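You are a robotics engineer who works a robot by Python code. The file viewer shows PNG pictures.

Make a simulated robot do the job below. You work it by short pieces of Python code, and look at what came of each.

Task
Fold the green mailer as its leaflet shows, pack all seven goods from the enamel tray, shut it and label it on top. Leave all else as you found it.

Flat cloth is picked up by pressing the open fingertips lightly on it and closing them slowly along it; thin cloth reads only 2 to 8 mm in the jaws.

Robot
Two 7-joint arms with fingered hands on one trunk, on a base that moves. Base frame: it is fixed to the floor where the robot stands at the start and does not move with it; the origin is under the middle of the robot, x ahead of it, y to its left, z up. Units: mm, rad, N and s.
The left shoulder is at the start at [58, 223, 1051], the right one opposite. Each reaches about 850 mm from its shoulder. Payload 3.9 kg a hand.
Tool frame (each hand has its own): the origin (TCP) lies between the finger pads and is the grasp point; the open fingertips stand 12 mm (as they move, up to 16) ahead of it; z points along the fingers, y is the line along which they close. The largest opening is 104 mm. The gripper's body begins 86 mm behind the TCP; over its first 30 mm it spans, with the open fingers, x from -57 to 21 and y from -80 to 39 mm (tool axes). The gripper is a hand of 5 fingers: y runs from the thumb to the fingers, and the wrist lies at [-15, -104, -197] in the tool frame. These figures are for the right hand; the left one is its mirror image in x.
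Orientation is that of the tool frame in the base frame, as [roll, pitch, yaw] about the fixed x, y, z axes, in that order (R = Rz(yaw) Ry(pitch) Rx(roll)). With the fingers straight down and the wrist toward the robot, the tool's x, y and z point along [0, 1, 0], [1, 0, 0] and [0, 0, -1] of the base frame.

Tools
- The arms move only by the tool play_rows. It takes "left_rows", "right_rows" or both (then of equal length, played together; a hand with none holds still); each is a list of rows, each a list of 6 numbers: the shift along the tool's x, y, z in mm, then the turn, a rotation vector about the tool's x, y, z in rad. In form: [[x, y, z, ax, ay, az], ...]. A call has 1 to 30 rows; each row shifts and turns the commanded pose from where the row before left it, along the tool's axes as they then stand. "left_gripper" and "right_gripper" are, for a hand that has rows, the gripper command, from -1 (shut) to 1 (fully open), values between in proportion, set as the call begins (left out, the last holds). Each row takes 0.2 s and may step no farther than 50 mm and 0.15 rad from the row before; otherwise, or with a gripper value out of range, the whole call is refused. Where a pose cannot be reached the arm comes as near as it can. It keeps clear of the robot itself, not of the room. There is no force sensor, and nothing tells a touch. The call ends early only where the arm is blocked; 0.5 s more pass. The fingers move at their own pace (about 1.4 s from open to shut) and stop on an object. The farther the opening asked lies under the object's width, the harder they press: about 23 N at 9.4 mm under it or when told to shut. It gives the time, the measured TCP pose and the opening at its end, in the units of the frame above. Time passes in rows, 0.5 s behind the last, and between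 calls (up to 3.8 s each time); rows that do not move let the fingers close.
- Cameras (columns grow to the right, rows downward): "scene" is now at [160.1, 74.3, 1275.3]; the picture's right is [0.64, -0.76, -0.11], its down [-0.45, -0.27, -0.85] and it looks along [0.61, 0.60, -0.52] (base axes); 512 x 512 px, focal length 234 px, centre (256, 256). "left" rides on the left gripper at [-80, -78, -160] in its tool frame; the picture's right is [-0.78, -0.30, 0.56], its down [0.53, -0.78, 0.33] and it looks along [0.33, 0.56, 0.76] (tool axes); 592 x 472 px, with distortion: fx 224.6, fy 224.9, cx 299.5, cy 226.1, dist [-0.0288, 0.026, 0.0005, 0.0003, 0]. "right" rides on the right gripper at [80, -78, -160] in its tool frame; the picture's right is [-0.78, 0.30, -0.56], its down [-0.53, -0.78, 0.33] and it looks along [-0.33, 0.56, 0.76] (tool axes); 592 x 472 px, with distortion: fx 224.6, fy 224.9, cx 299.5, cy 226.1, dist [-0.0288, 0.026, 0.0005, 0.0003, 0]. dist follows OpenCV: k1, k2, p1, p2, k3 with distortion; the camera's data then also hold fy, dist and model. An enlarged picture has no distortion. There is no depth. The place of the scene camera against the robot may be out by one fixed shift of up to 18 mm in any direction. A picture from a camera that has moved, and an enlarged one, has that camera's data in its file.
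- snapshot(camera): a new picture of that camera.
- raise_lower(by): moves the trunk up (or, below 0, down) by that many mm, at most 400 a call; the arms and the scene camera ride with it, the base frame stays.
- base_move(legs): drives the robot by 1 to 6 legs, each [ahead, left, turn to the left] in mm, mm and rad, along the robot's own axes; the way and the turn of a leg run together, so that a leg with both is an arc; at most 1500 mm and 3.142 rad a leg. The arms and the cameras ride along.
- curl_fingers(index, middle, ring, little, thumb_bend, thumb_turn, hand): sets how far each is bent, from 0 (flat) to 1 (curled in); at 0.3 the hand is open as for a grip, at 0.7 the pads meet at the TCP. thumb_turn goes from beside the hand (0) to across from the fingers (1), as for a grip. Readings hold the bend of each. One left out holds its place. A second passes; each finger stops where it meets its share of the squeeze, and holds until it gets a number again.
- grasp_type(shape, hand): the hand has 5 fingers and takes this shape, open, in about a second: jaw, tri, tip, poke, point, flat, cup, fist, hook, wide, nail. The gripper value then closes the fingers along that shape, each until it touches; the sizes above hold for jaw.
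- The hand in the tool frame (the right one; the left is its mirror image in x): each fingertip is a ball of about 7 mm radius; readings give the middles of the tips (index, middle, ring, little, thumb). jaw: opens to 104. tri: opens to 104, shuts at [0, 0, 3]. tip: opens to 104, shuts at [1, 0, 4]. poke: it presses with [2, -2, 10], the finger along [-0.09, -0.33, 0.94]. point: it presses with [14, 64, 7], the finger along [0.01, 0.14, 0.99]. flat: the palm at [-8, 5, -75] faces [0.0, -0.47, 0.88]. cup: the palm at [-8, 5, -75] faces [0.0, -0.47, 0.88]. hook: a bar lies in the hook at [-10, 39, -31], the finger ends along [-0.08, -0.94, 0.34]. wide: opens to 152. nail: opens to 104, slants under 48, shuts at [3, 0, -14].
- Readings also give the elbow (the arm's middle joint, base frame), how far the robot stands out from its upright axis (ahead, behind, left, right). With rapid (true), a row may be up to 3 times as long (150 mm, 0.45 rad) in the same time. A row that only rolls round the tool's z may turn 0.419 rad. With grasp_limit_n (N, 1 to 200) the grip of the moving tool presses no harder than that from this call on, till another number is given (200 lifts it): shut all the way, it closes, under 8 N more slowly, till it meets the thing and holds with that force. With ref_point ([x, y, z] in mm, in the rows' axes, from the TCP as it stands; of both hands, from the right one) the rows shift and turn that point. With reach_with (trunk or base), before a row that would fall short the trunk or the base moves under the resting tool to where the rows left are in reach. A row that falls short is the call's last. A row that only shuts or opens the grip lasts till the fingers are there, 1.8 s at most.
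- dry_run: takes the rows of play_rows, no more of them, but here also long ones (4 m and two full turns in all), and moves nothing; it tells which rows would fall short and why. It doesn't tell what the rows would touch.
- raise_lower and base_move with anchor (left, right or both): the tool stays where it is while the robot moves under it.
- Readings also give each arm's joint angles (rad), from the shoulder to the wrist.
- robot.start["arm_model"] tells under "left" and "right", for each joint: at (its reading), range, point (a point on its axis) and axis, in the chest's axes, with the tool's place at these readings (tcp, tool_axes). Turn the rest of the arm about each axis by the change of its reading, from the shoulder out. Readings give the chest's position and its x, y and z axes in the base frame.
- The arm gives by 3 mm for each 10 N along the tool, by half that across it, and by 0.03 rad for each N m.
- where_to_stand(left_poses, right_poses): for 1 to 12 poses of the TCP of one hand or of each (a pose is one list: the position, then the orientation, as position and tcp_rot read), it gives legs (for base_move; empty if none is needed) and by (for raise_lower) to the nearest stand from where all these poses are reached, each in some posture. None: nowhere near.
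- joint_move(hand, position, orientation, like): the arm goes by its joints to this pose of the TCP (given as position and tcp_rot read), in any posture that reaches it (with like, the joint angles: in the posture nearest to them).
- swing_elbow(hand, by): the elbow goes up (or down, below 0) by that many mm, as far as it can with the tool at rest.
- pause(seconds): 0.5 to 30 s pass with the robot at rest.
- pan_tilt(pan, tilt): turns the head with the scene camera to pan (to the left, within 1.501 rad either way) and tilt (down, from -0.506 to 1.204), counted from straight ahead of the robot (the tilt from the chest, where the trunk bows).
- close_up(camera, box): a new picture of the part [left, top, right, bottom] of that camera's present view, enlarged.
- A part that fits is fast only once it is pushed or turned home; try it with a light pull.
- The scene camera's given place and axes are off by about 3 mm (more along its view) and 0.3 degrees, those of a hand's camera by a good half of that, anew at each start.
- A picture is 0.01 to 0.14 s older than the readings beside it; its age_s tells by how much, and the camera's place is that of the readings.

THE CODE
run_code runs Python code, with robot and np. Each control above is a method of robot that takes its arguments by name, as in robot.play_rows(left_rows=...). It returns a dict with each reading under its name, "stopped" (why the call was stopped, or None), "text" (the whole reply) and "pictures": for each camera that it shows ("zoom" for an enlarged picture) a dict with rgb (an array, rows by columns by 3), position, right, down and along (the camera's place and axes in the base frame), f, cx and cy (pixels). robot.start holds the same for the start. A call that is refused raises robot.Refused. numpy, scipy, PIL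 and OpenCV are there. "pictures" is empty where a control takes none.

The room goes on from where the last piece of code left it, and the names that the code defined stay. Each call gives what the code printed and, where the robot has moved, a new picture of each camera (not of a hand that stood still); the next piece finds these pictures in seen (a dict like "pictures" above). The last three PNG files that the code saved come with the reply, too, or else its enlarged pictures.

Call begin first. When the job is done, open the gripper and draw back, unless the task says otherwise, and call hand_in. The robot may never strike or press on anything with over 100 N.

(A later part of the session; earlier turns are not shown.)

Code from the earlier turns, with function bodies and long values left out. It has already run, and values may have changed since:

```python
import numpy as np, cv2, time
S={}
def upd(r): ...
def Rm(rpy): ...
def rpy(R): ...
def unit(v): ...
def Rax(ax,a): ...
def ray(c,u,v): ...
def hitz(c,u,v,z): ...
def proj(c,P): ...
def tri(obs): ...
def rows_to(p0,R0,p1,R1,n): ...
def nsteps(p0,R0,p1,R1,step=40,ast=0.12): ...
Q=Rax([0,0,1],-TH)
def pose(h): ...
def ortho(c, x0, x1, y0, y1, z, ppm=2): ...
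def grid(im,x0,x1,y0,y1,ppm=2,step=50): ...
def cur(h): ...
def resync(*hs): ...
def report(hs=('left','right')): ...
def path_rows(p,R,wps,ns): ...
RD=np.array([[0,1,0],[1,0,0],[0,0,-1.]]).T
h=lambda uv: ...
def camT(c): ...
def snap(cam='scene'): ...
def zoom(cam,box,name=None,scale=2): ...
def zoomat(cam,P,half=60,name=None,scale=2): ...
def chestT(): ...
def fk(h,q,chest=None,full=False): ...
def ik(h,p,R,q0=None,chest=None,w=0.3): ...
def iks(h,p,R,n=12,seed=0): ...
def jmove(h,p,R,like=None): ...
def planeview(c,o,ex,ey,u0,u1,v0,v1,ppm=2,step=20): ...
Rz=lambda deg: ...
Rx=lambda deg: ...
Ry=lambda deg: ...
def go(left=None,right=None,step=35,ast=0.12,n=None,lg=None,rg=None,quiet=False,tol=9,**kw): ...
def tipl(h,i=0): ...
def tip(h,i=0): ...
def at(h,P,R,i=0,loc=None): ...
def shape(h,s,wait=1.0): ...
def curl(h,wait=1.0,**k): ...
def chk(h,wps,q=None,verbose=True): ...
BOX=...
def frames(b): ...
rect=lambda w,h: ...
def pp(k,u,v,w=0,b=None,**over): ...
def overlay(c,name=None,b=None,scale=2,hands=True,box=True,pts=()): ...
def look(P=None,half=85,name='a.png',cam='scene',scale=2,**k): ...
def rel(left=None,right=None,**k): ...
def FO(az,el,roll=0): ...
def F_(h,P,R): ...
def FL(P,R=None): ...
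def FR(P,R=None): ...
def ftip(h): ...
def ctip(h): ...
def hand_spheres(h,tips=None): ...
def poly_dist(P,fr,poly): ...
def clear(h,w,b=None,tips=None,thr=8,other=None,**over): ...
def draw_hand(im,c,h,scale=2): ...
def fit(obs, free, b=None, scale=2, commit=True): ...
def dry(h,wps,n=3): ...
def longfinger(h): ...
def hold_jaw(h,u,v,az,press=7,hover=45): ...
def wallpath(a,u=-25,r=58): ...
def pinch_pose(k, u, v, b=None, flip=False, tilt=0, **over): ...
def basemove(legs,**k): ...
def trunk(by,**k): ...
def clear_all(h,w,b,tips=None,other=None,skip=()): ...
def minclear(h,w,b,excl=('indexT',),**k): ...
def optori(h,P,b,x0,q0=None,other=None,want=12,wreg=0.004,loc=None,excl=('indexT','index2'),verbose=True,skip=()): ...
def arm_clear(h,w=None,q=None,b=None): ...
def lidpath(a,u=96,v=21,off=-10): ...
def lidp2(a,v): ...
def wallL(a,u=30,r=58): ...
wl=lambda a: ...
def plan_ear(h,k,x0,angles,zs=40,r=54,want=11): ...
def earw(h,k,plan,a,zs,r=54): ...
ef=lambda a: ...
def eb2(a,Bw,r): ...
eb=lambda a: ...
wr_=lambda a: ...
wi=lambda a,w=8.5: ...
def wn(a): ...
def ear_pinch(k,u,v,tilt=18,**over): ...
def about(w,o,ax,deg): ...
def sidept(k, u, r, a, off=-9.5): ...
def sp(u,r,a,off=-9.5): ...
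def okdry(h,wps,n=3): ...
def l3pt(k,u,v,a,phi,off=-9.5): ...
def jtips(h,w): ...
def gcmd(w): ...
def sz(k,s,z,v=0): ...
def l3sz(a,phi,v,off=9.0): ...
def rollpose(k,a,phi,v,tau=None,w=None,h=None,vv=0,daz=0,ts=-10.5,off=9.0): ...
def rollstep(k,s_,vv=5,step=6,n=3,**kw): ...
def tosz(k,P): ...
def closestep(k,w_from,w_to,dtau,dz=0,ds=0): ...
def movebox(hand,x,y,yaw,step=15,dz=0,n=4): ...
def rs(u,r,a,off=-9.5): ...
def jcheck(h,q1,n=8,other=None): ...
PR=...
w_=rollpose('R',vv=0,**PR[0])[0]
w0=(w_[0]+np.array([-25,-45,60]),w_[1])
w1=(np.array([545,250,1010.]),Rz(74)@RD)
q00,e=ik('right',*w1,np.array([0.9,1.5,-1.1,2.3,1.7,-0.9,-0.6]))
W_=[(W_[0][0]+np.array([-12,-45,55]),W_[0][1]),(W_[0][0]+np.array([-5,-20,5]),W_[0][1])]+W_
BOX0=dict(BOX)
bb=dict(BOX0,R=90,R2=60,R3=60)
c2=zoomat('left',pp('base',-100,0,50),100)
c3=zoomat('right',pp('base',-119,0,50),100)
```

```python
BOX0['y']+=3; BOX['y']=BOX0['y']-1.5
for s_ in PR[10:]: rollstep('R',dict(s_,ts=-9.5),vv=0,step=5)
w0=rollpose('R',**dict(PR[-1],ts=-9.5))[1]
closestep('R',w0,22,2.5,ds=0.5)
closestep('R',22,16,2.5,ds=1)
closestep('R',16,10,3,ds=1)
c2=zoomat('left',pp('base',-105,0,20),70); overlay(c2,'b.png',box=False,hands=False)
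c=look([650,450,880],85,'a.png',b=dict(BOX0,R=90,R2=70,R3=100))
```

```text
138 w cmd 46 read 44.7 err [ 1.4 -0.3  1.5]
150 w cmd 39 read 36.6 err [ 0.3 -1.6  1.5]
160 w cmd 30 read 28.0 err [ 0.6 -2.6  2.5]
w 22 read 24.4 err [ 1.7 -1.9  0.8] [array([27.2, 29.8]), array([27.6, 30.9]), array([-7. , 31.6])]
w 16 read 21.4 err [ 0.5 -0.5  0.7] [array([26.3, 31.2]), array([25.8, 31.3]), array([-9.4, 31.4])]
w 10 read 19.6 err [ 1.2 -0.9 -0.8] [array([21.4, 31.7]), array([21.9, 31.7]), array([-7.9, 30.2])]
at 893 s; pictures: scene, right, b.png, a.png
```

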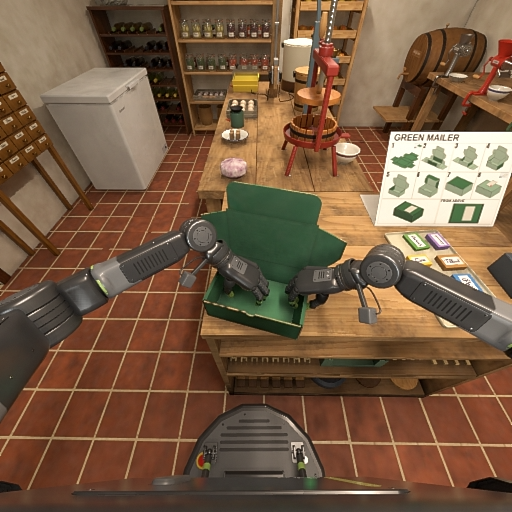

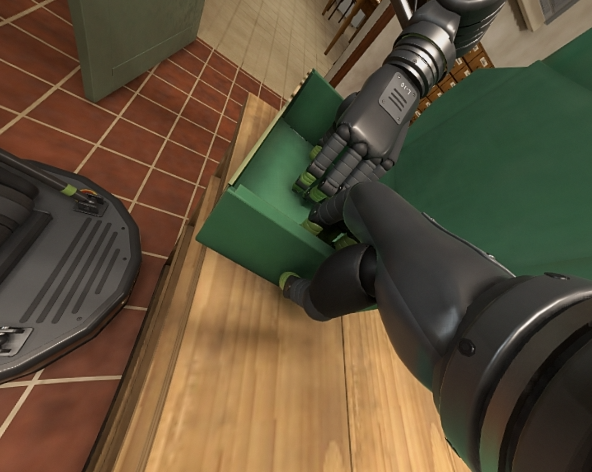

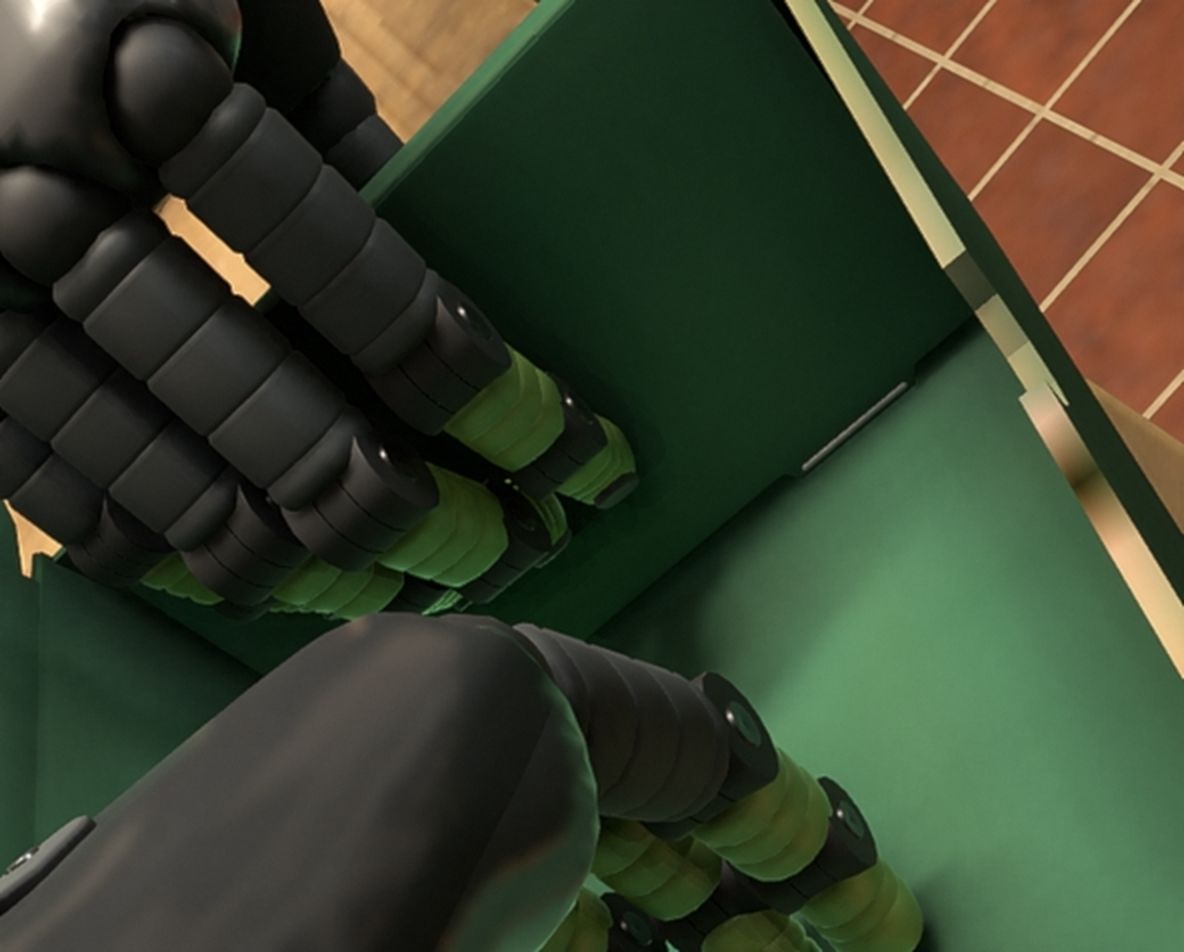

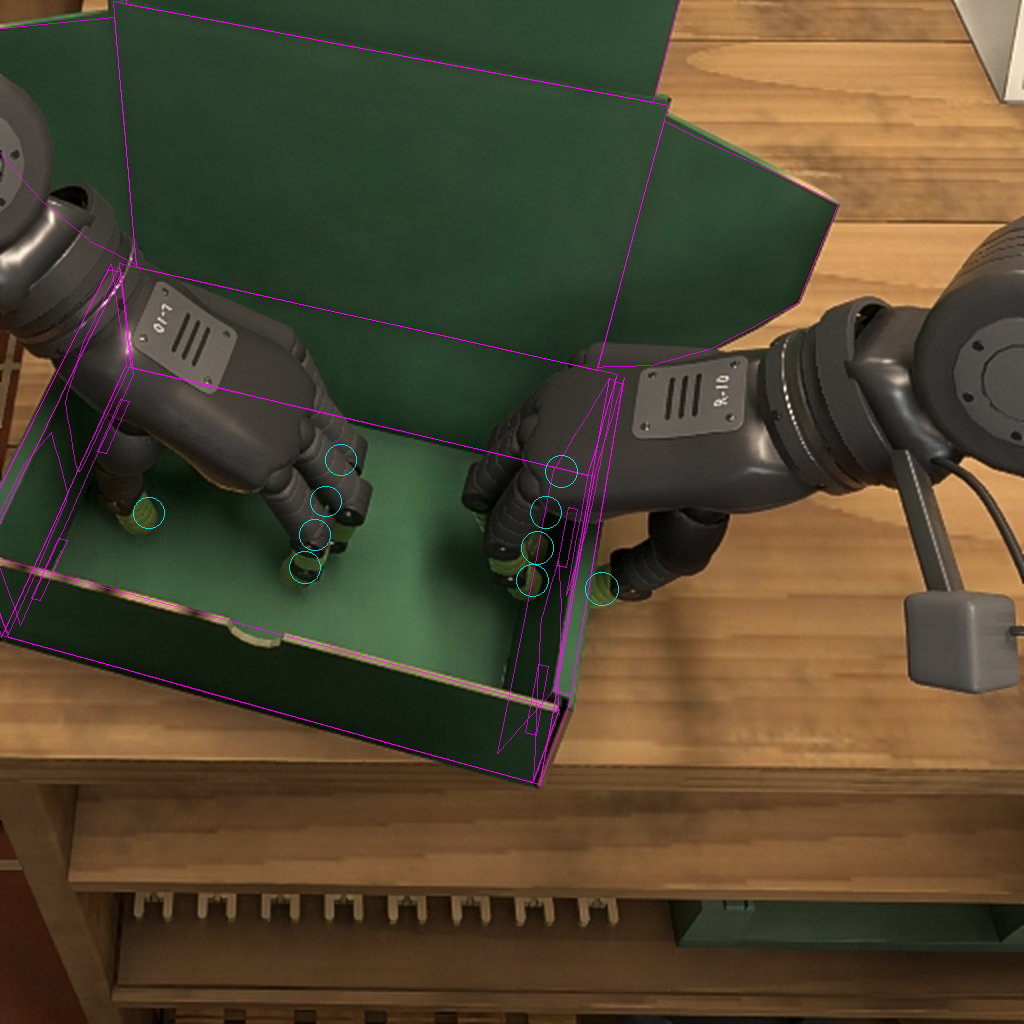

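```python
closestep('R',10,5,2.5,ds=0.5)
closestep('R',5,0,1,ds=1.5)
go(right=cur('right'),n=3)
c2=zoomat('left',pp('base',-105,0,20),70); overlay(c2,'b.png',box=False,hands=False)
c=look([650,450,880],85,'a.png',b=dict(BOX0,R=90,R2=90,R3=90))
```

```text
w 5 read 15.6 err [ 1.1 -0.8 -0.3] [array([17.3, 32.5]), array([17.7, 33. ]), array([-7.5, 31.6])]
w 0 read 11.7 err [ 0.8 -0.2 -0.7] [array([14. , 32.1]), array([13.3, 32.2]), array([-5.1, 31. ])]
right: p=[632.3 422.1 854.7] w=11.0 err=[ 0.4 -0.3 -1.1] aerr=[-0.002  0.005  0.002]
at 896 s; pictures: scene, right, b.png, a.png
```

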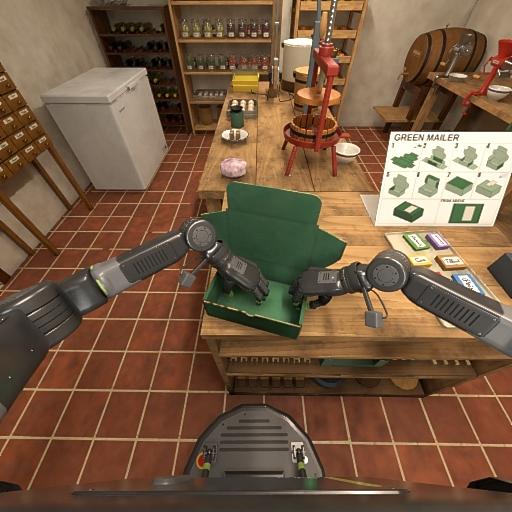

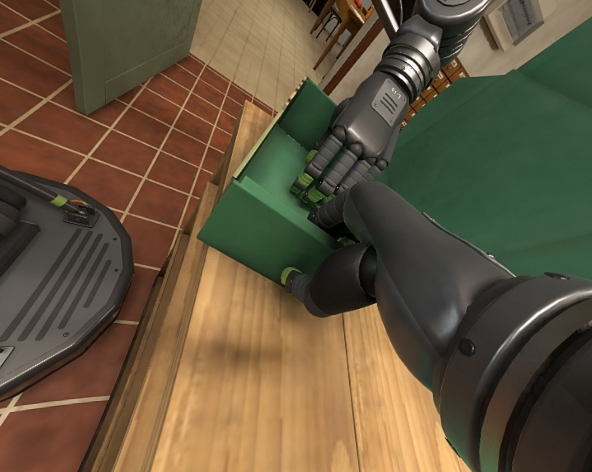

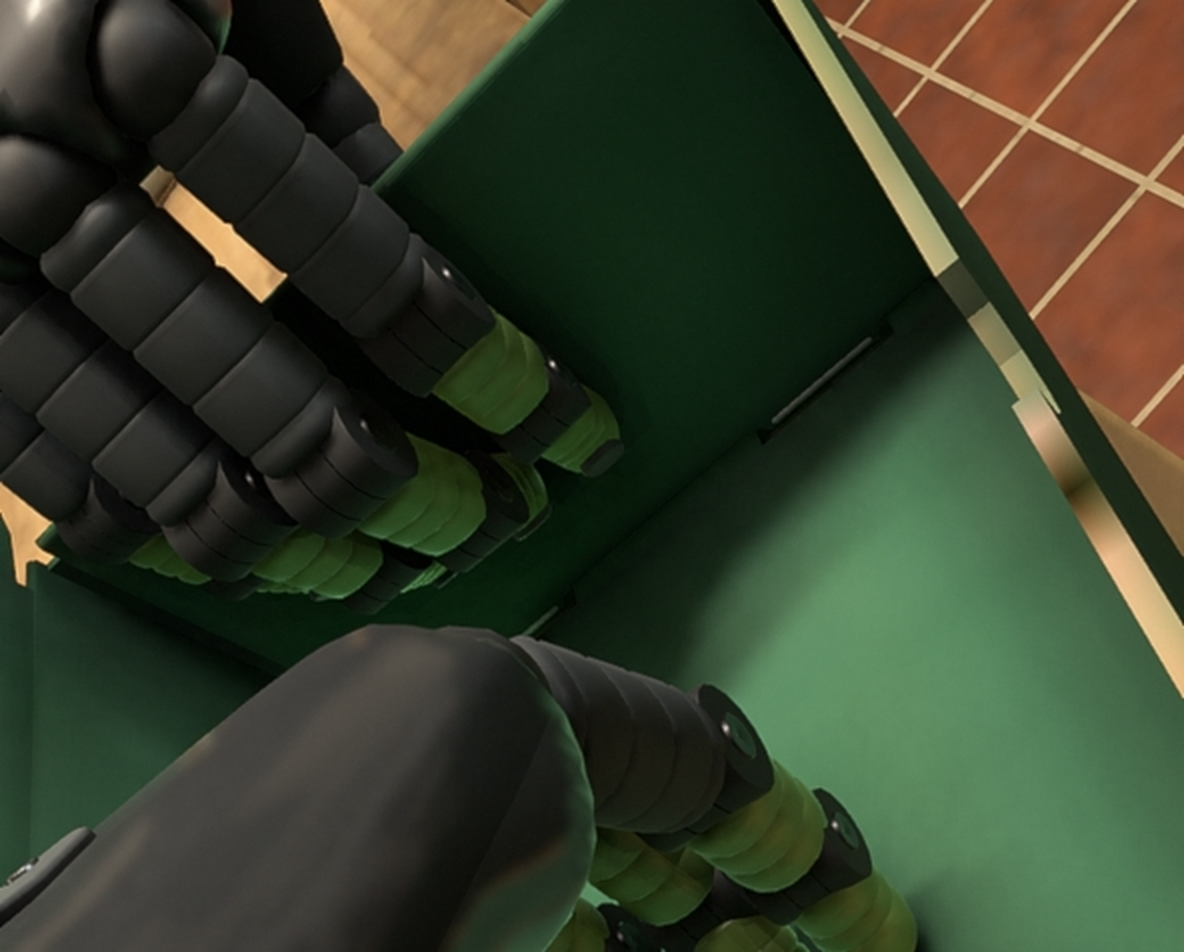

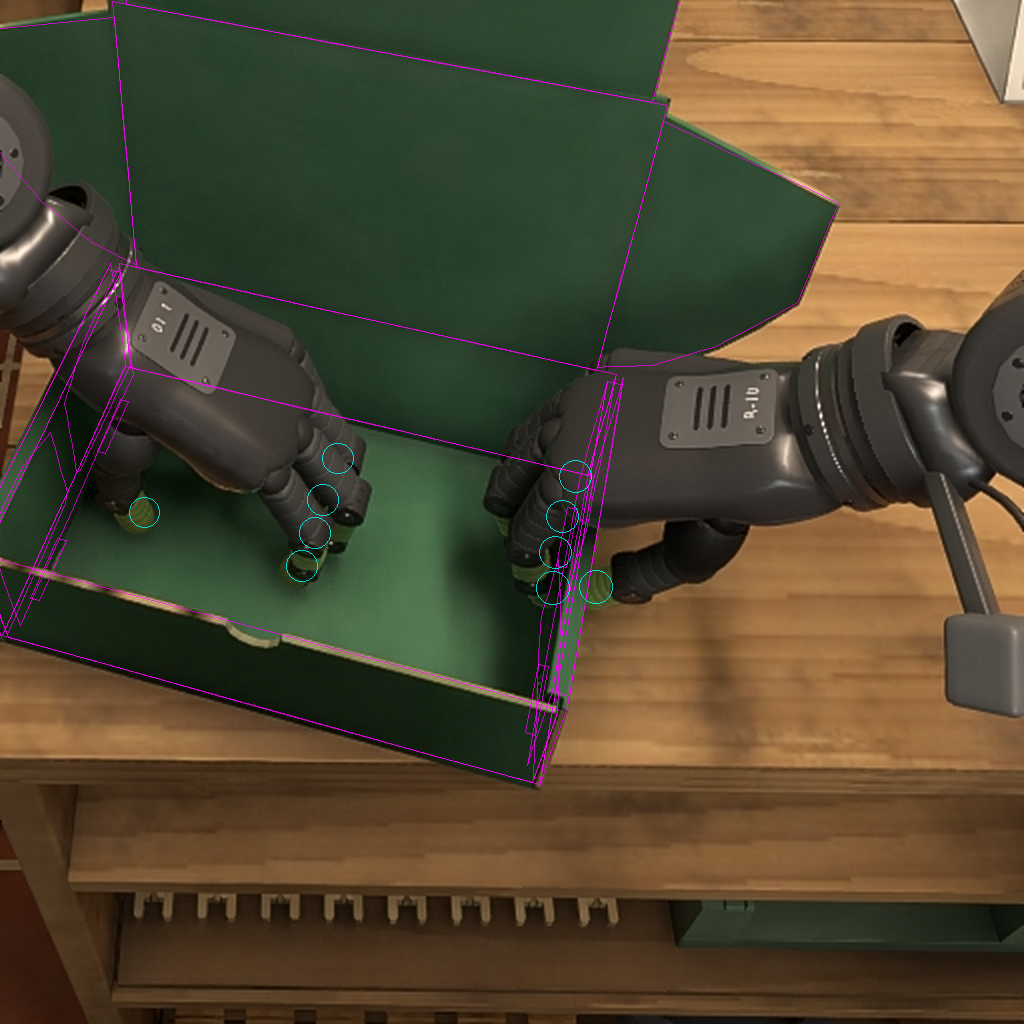

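```python
closestep('R',0,0,-4); closestep('R',0,0,-5,dz=-2)
cA=zoomat('left',pp('base',-111,-41,2),20); overlay(cA,'a.png',box=False,hands=False)
p,R=cur('right'); p=p+np.array([0,0,1.5])
go(right=(p,R),rg=gcmd(20),n=4); go(right=(p,R),rg=gcmd(36),n=4)
cA=zoomat('left',pp('base',-111,-41,2),20); overlay(cA,'b.png',box=False,hands=False)
BOX.update(BOX0); BOX.update(R=90,R2=90,R3=90,FR=90,BR=90)
c=look([650,450,880],85,'c.png')
```

```text
w 0 read 10.3 err [ 0.4  0.1 -0.4] [array([12.9, 31.1]), array([13. , 31.7]), array([-4.9, 31.3])]
w 0 read 10.0 err [-0.4 -1.3  0.3] [array([10.2, 28.5]), array([11.5, 28.9]), array([-6.4, 29.9])]
right: p=[632.  421.9 852.5] w=18.9 err=[-0.  -1.  -1.5] aerr=[0.005 0.001 0.003]
right: p=[632.8 422.8 854.5] w=34.1 err=[ 0.8 -0.   0.5] aerr=[0.005 0.001 0.003]
at 902 s; pictures: scene, right, a.png, b.png, c.png
```

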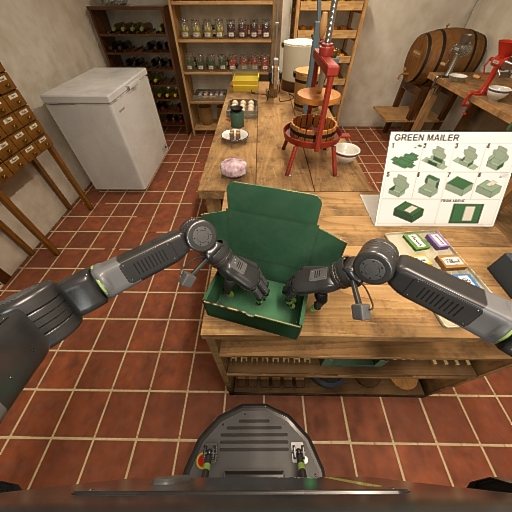

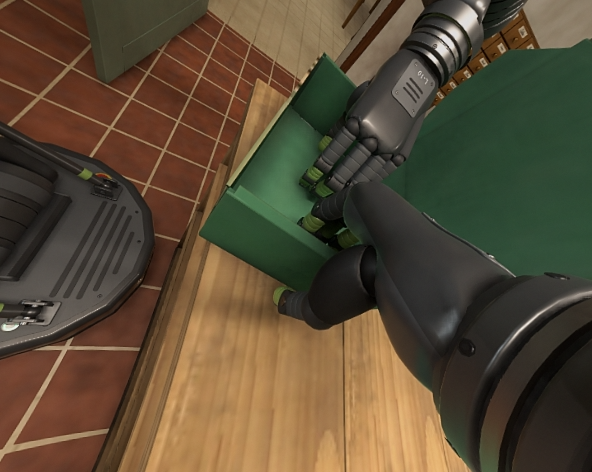

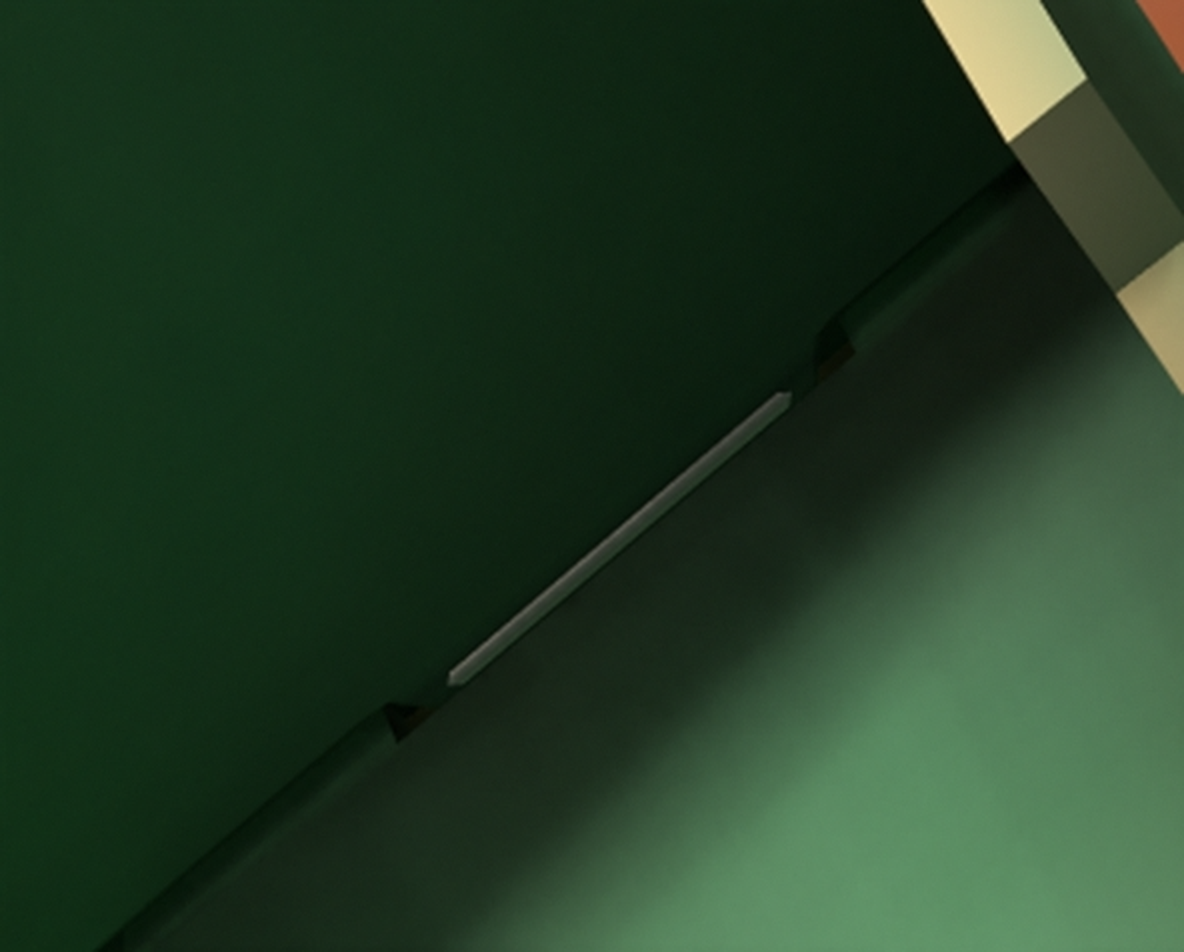

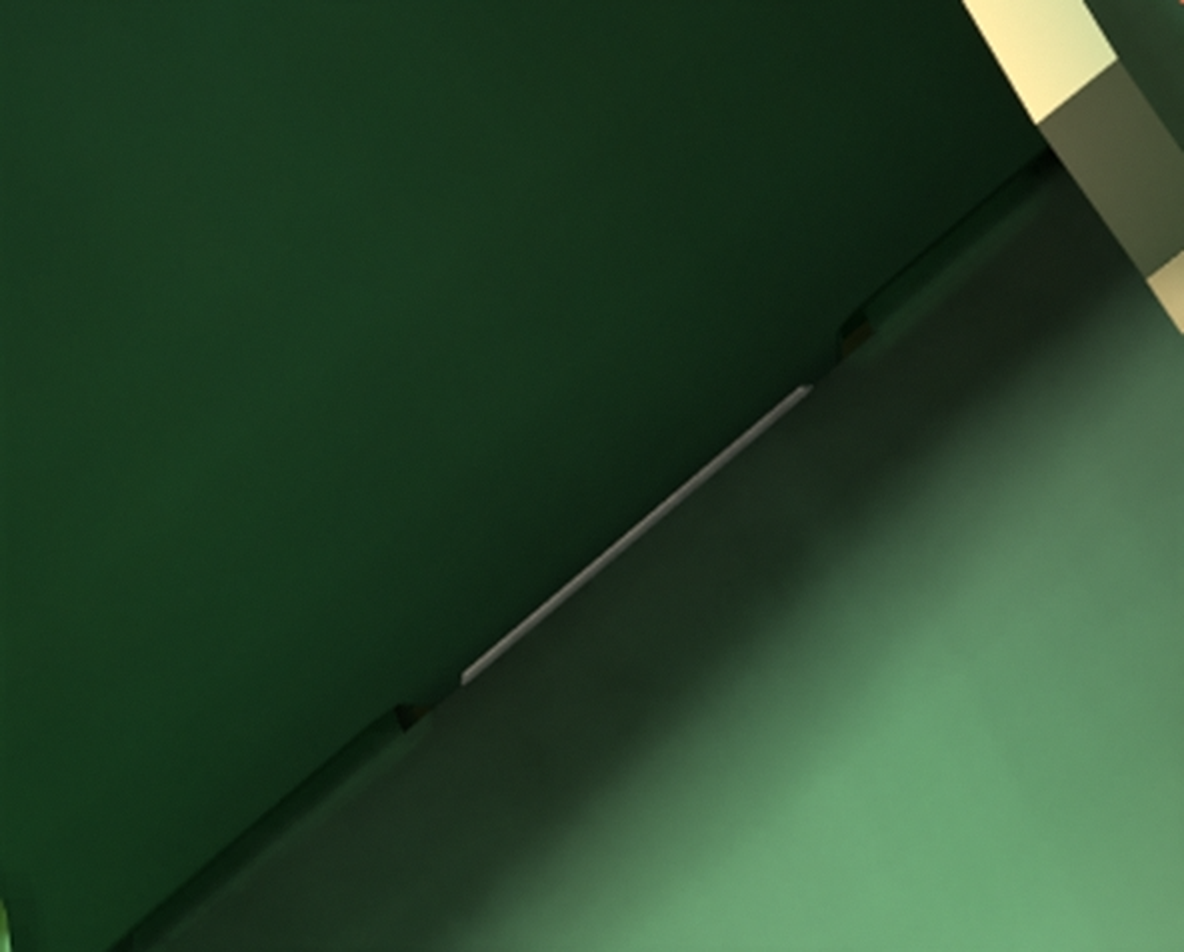

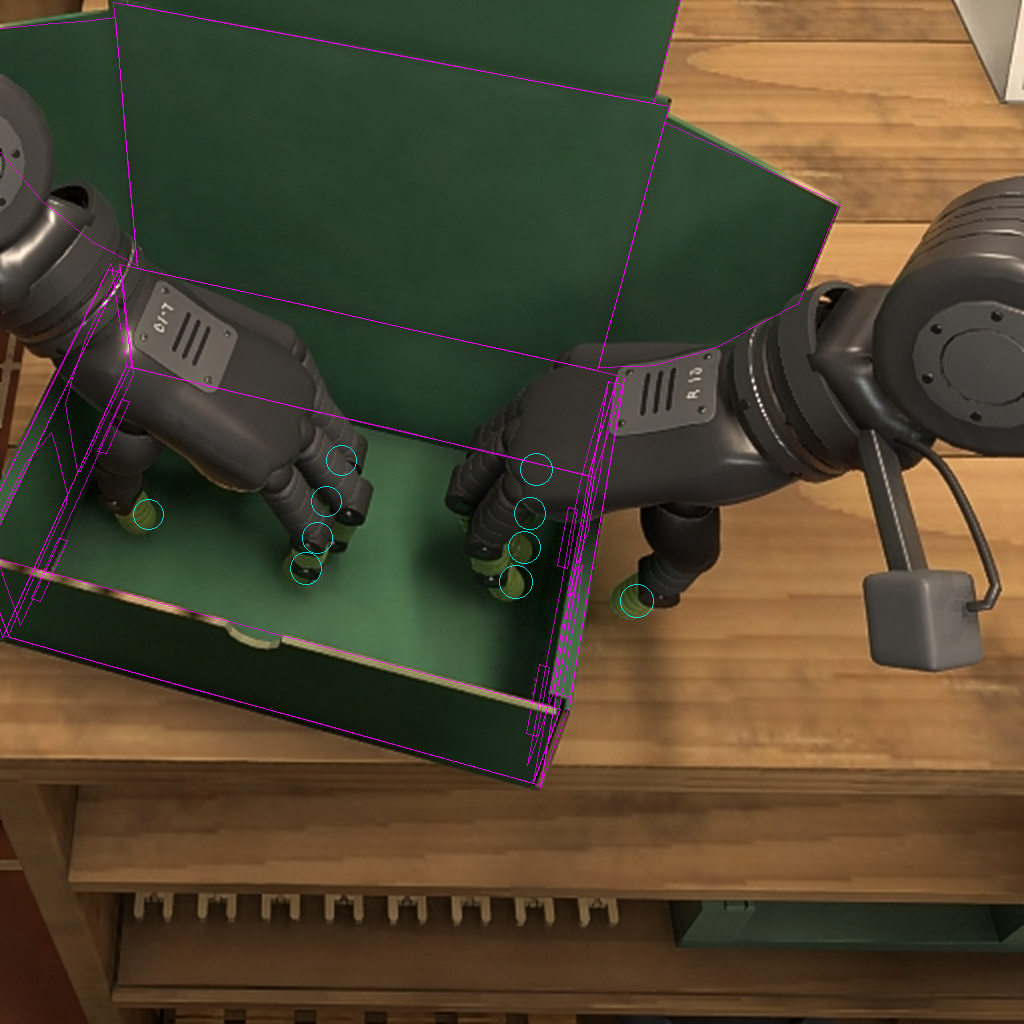

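```python
pl,Rl=cur('left'); pr,Rr=cur('right')
go(left=(pl+np.array([0,0,12]),Rl),right=(pr+np.array([0,0,8]),Rr),step=6,quiet=True)
go(left=(pl+np.array([-15,-15,130]),Rl),right=(pr+np.array([-10,0,100]),Rr),step=25,quiet=True)
go(left=([560,760,1030],Rz(-70)@RD),right=([560,380,1010],Rz(70)@RD))
c=look([680,530,860],100,'a.png')
print(S['robot x, y, heading'],(Q@np.r_[S['robot x, y, heading'][:2],0]))
basemove([[0,-150,0]])
c=look([680,530,860],100,'b.png')
```

```text
left: p=[ 559.7  760.4 1031.4] w=61.8 err=[-0.3  0.4  1.4] aerr=[ 0.004  0.003 -0.001]
right: p=[ 561.5  380.3 1011.5] w=34.1 err=[1.5 0.3 1.5] aerr=[ 0.003 -0.002 -0.002]
[1.4, 603.3, 0.432] [251.126 548.551   0.   ]
None [248.9 399.    0. ] -0.001
left: p=[ 559.1  611.8 1031.8] w=61.8
right: p=[ 560.4  230.7 1011.1] w=34.1
at 909 s; pictures: scene, right, left, a.png, b.png
```

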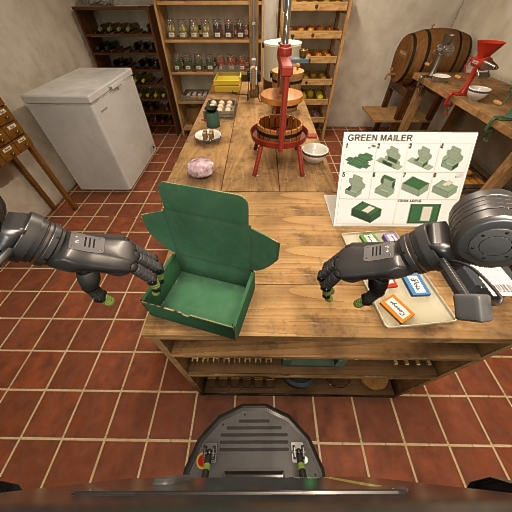

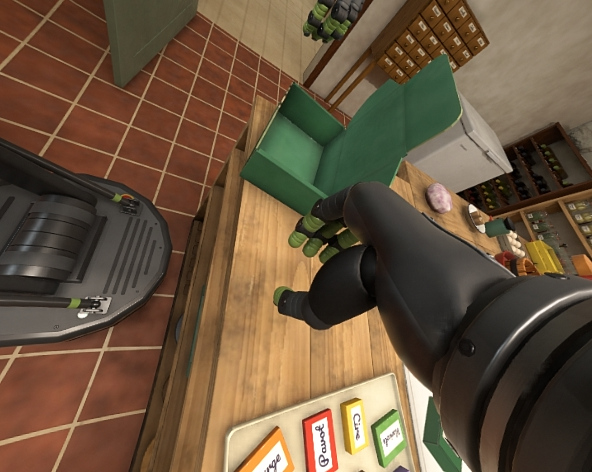

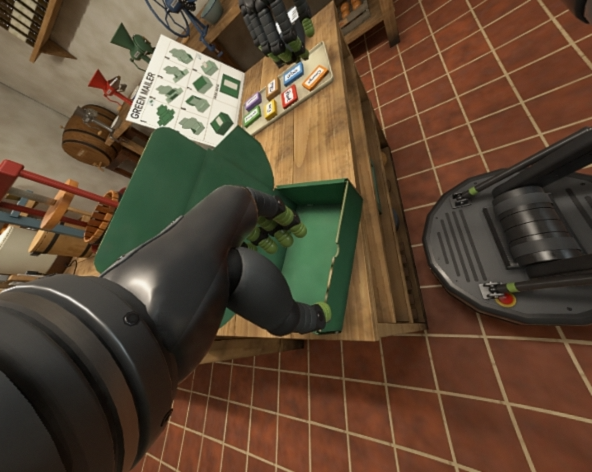

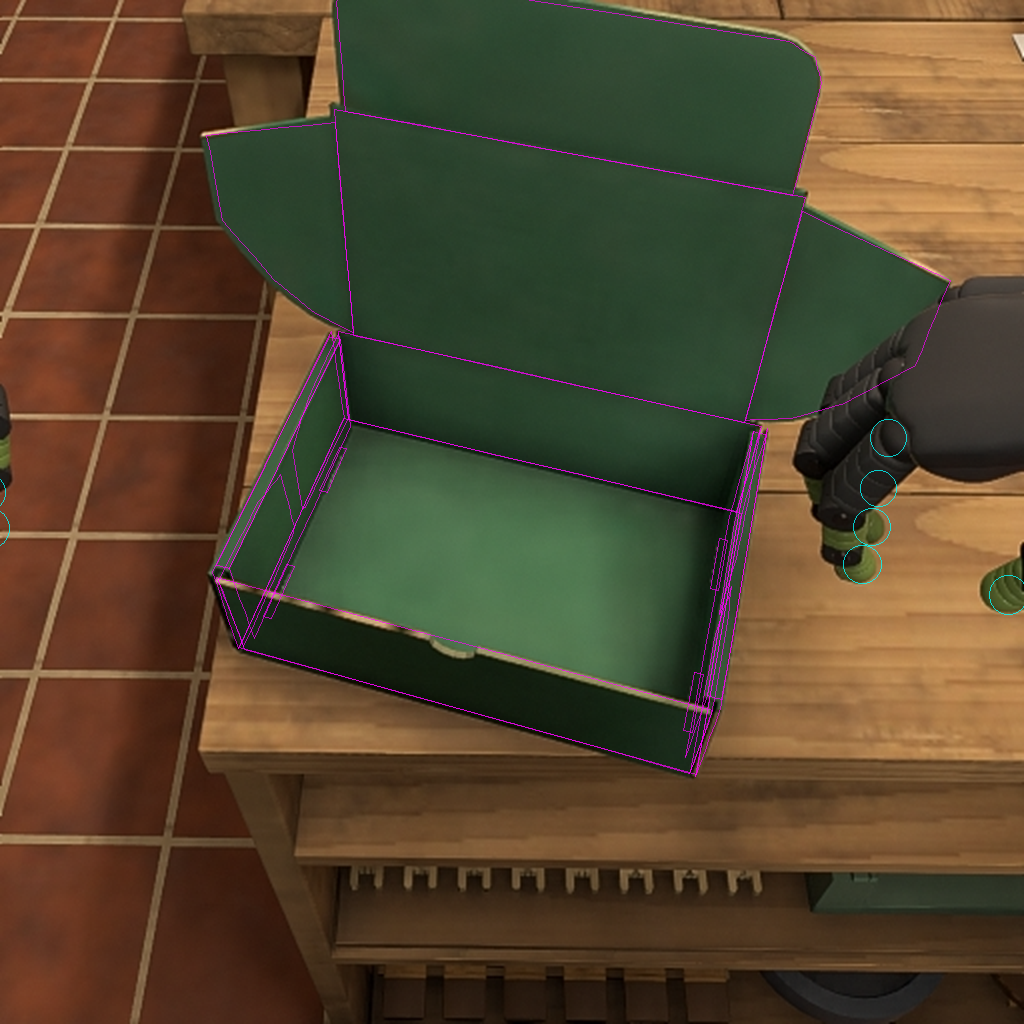

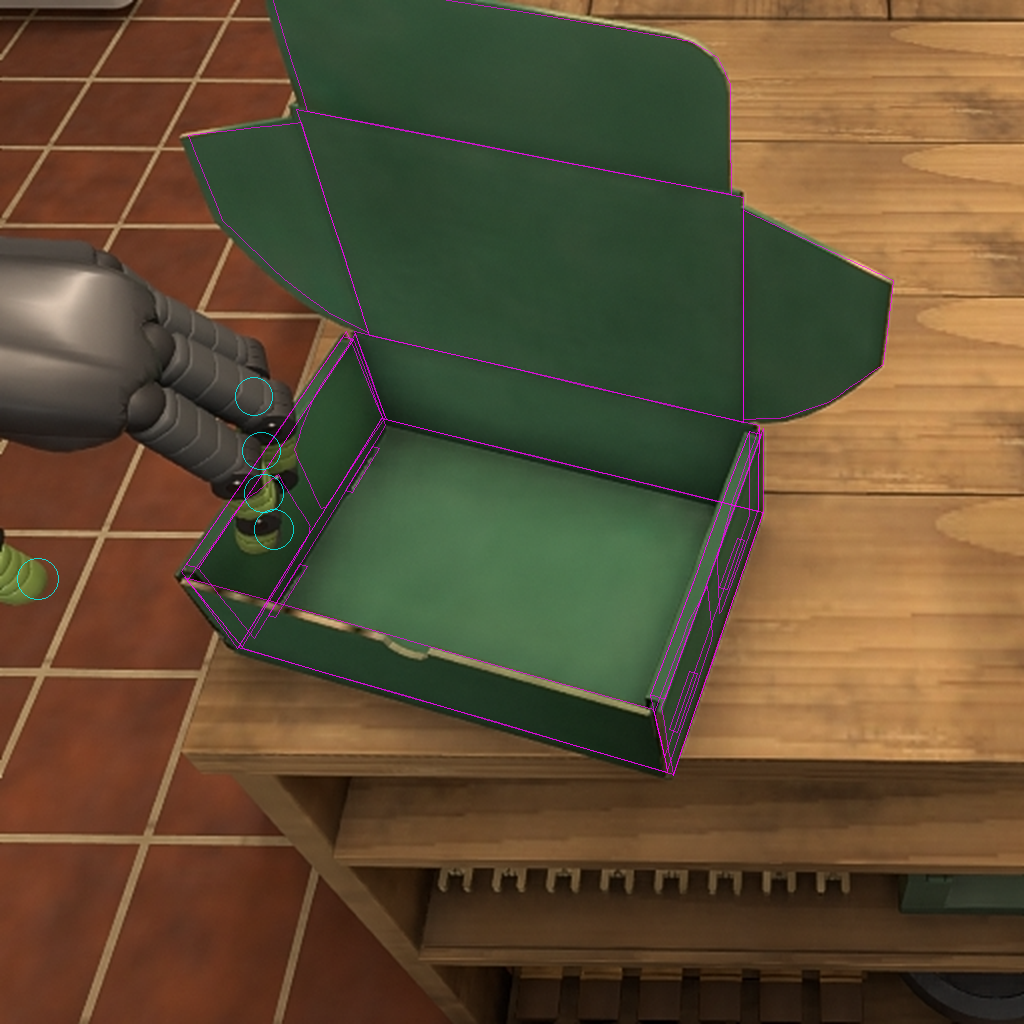

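```python
R2=Rz(BOX['yaw']+90)@RD; p2=sz('R',2.5,45,0)
wps=[(p2+np.array([0,0,110]),R2),(p2,R2)]; okdry('right',wps)
go(right=wps[0],quiet=True); go(right=wps[1],step=20)
go(right=wps[1],rg=-1,n=5,grasp_limit_n=20)
movebox('right',690,350,0,step=20,n=6)
c=look([700,350,860],110,'a.png')
```

```text
right: p=[634.  424.8 865.7] w=34.1 err=[ 2.2  0.9 -1.1] aerr=[-0.006 -0.    -0.003]
right: p=[634.2 423.7 866.5] w=0.0 err=[ 2.4 -0.1 -0.3] aerr=[-0.005 -0.001 -0.003]
right: p=[693.1 234.  866.8] w=0.0 err=[3.1 0.7 0. ] aerr=[0.005 0.002 0.001]
at 919 s; pictures: scene, right, a.png
```

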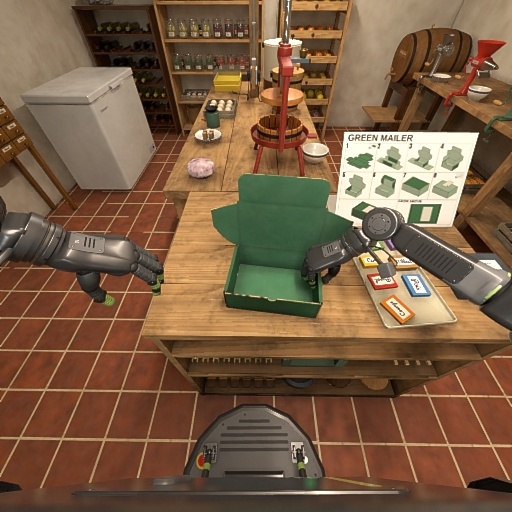

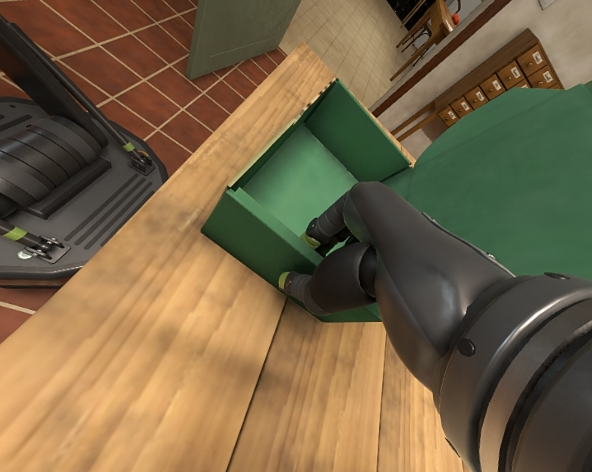

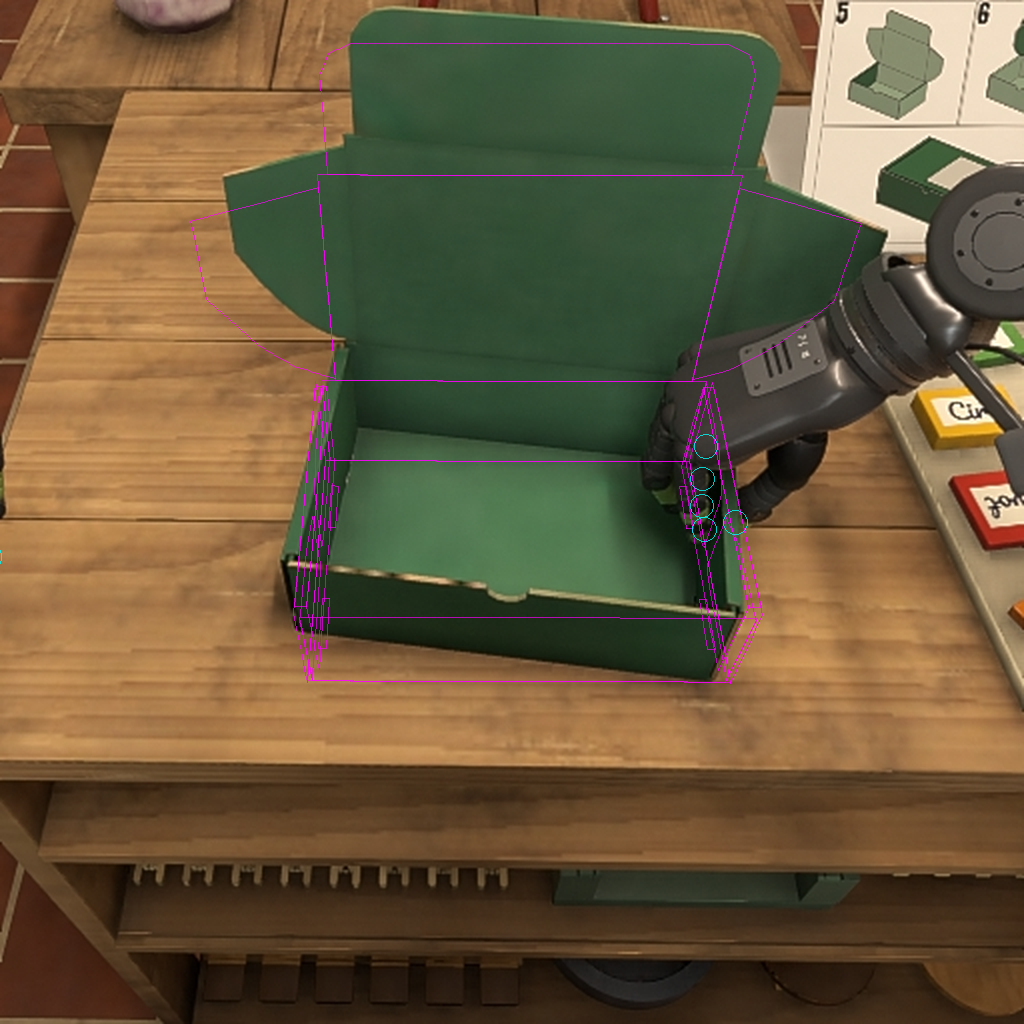

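```python
obs=[(c,(290,564),'F',116.2,78.5),(c,(738,612),'F',-116.2,78.5),(c,(344,135),'lid',107.5,148.5),(c,(766,168),'lid',-107.5,148.5),(c,(224,178),'WL',119,68.5),(c,(886,233),'WR',119,68.5),(c,(714,679),'base',-119.2,-77.2),(c,(298,629),'base',119.2,-77.2)]
fit(obs,['x','y','yaw','F','B','lid'])
print(S['right_fingertips'])
movebox('right',690,350,1.0,step=20,n=3)
p,R=cur('right'); go(right=(p,R),rg=gcmd(40),n=4); go(right=(p+np.array([-10,0,100]),R),step=25)
c=look([700,350,860],110,'a.png')
```

```text
{'x': 706.38, 'y': 348.85, 'yaw': -7.06, 'F': 88.32, 'B': 92.32, 'lid': -9.32} res mm [0.6 0.4 2.3 2.  1.2 1.5 0.6 0.8]
[[4.7, 7.1, 5.3], [-11.1, 6.2, 3.9], [-27.9, 3.9, 0.2], [-42.6, 2.0, -12.3], [0.2, -11.7, 3.8]]
right: p=[690.5 234.6 866.5] w=0.0 err=[ 0.5  1.3 -0.3] aerr=[-0.004  0.002 -0.001]
right: p=[690.  234.9 866.8] w=40.5 err=[0.1 1.6 0. ] aerr=[-0.004  0.002 -0.001]
right: p=[680.6 234.2 967.1] w=40.5 err=[0.6 0.9 0.3] aerr=[-0.004  0.002 -0.001]
at 924 s; pictures: scene, right, a.png
```

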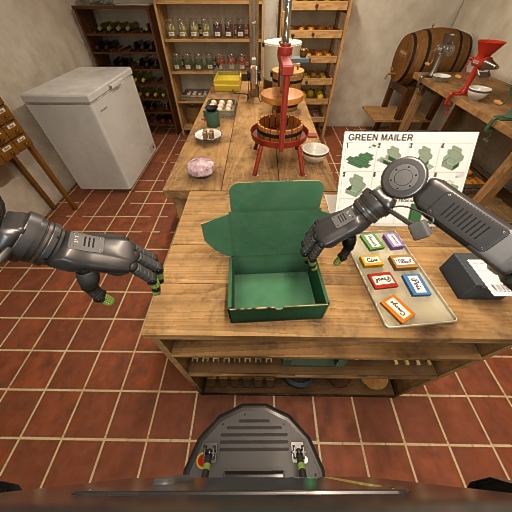

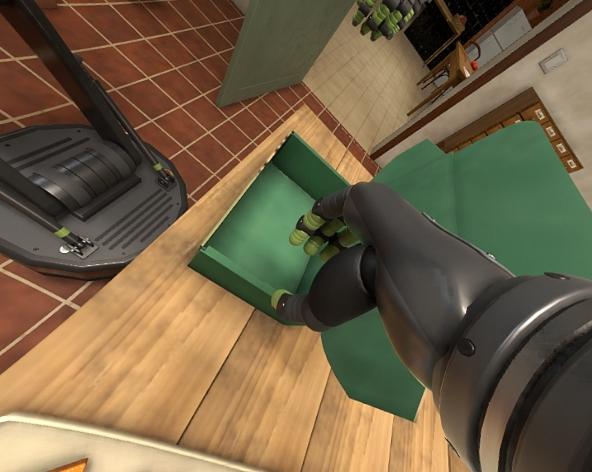

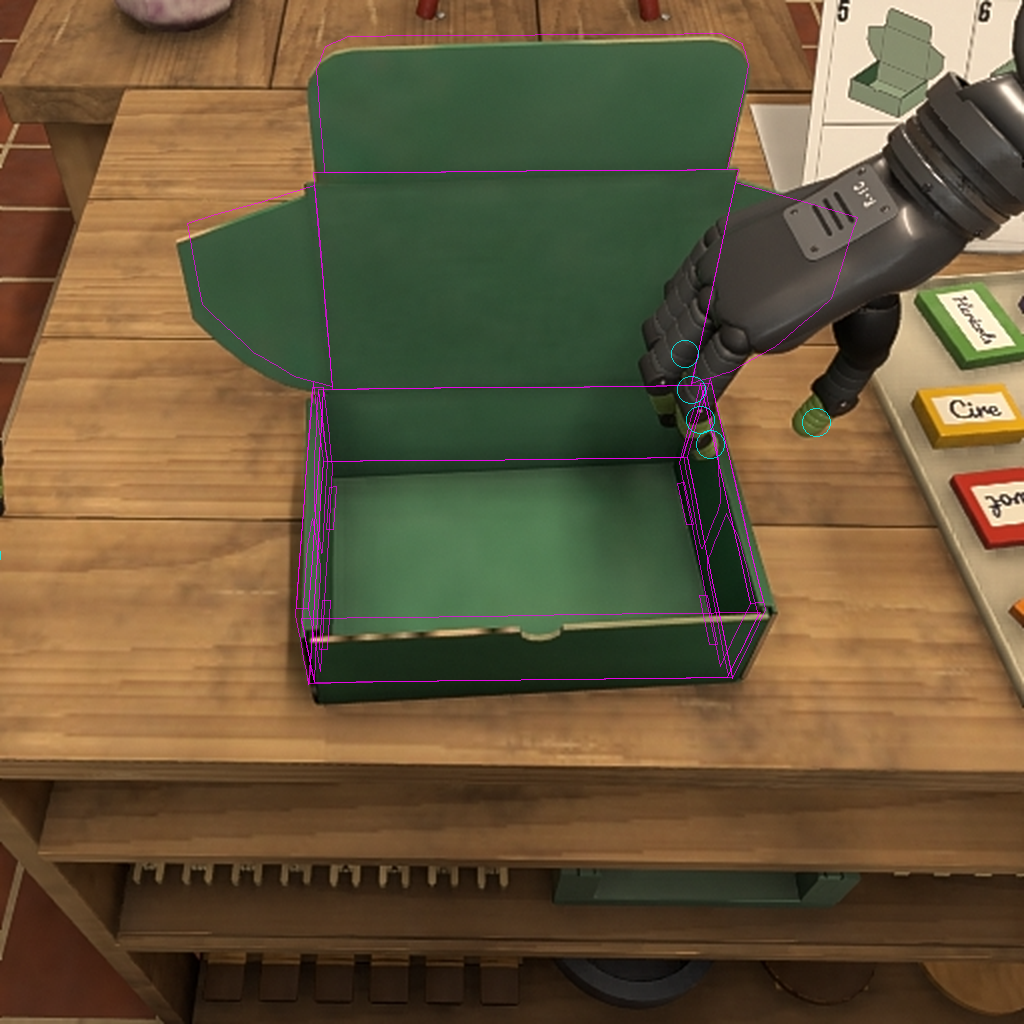

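```python
BOX.update(B=87.6,lid=-1)
obs=[(c,(311,640),'F',116.2,78.5),(c,(769,616),'F',-116.2,78.5),(c,(305,184),'lid',107.5,148.5),(c,(738,169),'lid',-107.5,148.5),(c,(177,242),'WL',119,68.5),(c,(740,680),'base',-119.2,-77.2),(c,(317,702),'base',119.2,-77.2)]
fit(obs,['x','y','yaw','F','lid'])
go(right=([540,130,1060],Rz(55)@RD),left=([540,640,1060],None),rg=1)
basemove([[0,-130,0]])
cT1=zoomat('scene',[770,10,835],62); overlay(cT1,'a.png',box=False,hands=False)
cR=snap('right'); overlay(cR,'b.png',box=False,hands=False)
```

```text
{'x': 683.54, 'y': 348.57, 'yaw': 3.5, 'F': 87.96, 'lid': -2.07} res mm [0.7 0.6 1.7 2.4 1.6 0.7 0.4]
left: p=[ 539.5  638.5 1060.6] w=61.8 err=[-0.5 -1.5  0.6] aerr=[ 0.001 -0.002  0.   ]
right: p=[ 540.3  132.2 1062.1] w=103.4 err=[0.3 2.2 2.1] aerr=[-0.001  0.001 -0.004]
None [253.2 275.9   0. ] 0.002
left: p=[ 538.8  510.2 1060.3] w=61.8
right: p=[ 541.3    0.4 1061.2] w=103.4
at 929 s; pictures: scene, right, left, a.png, b.png
```

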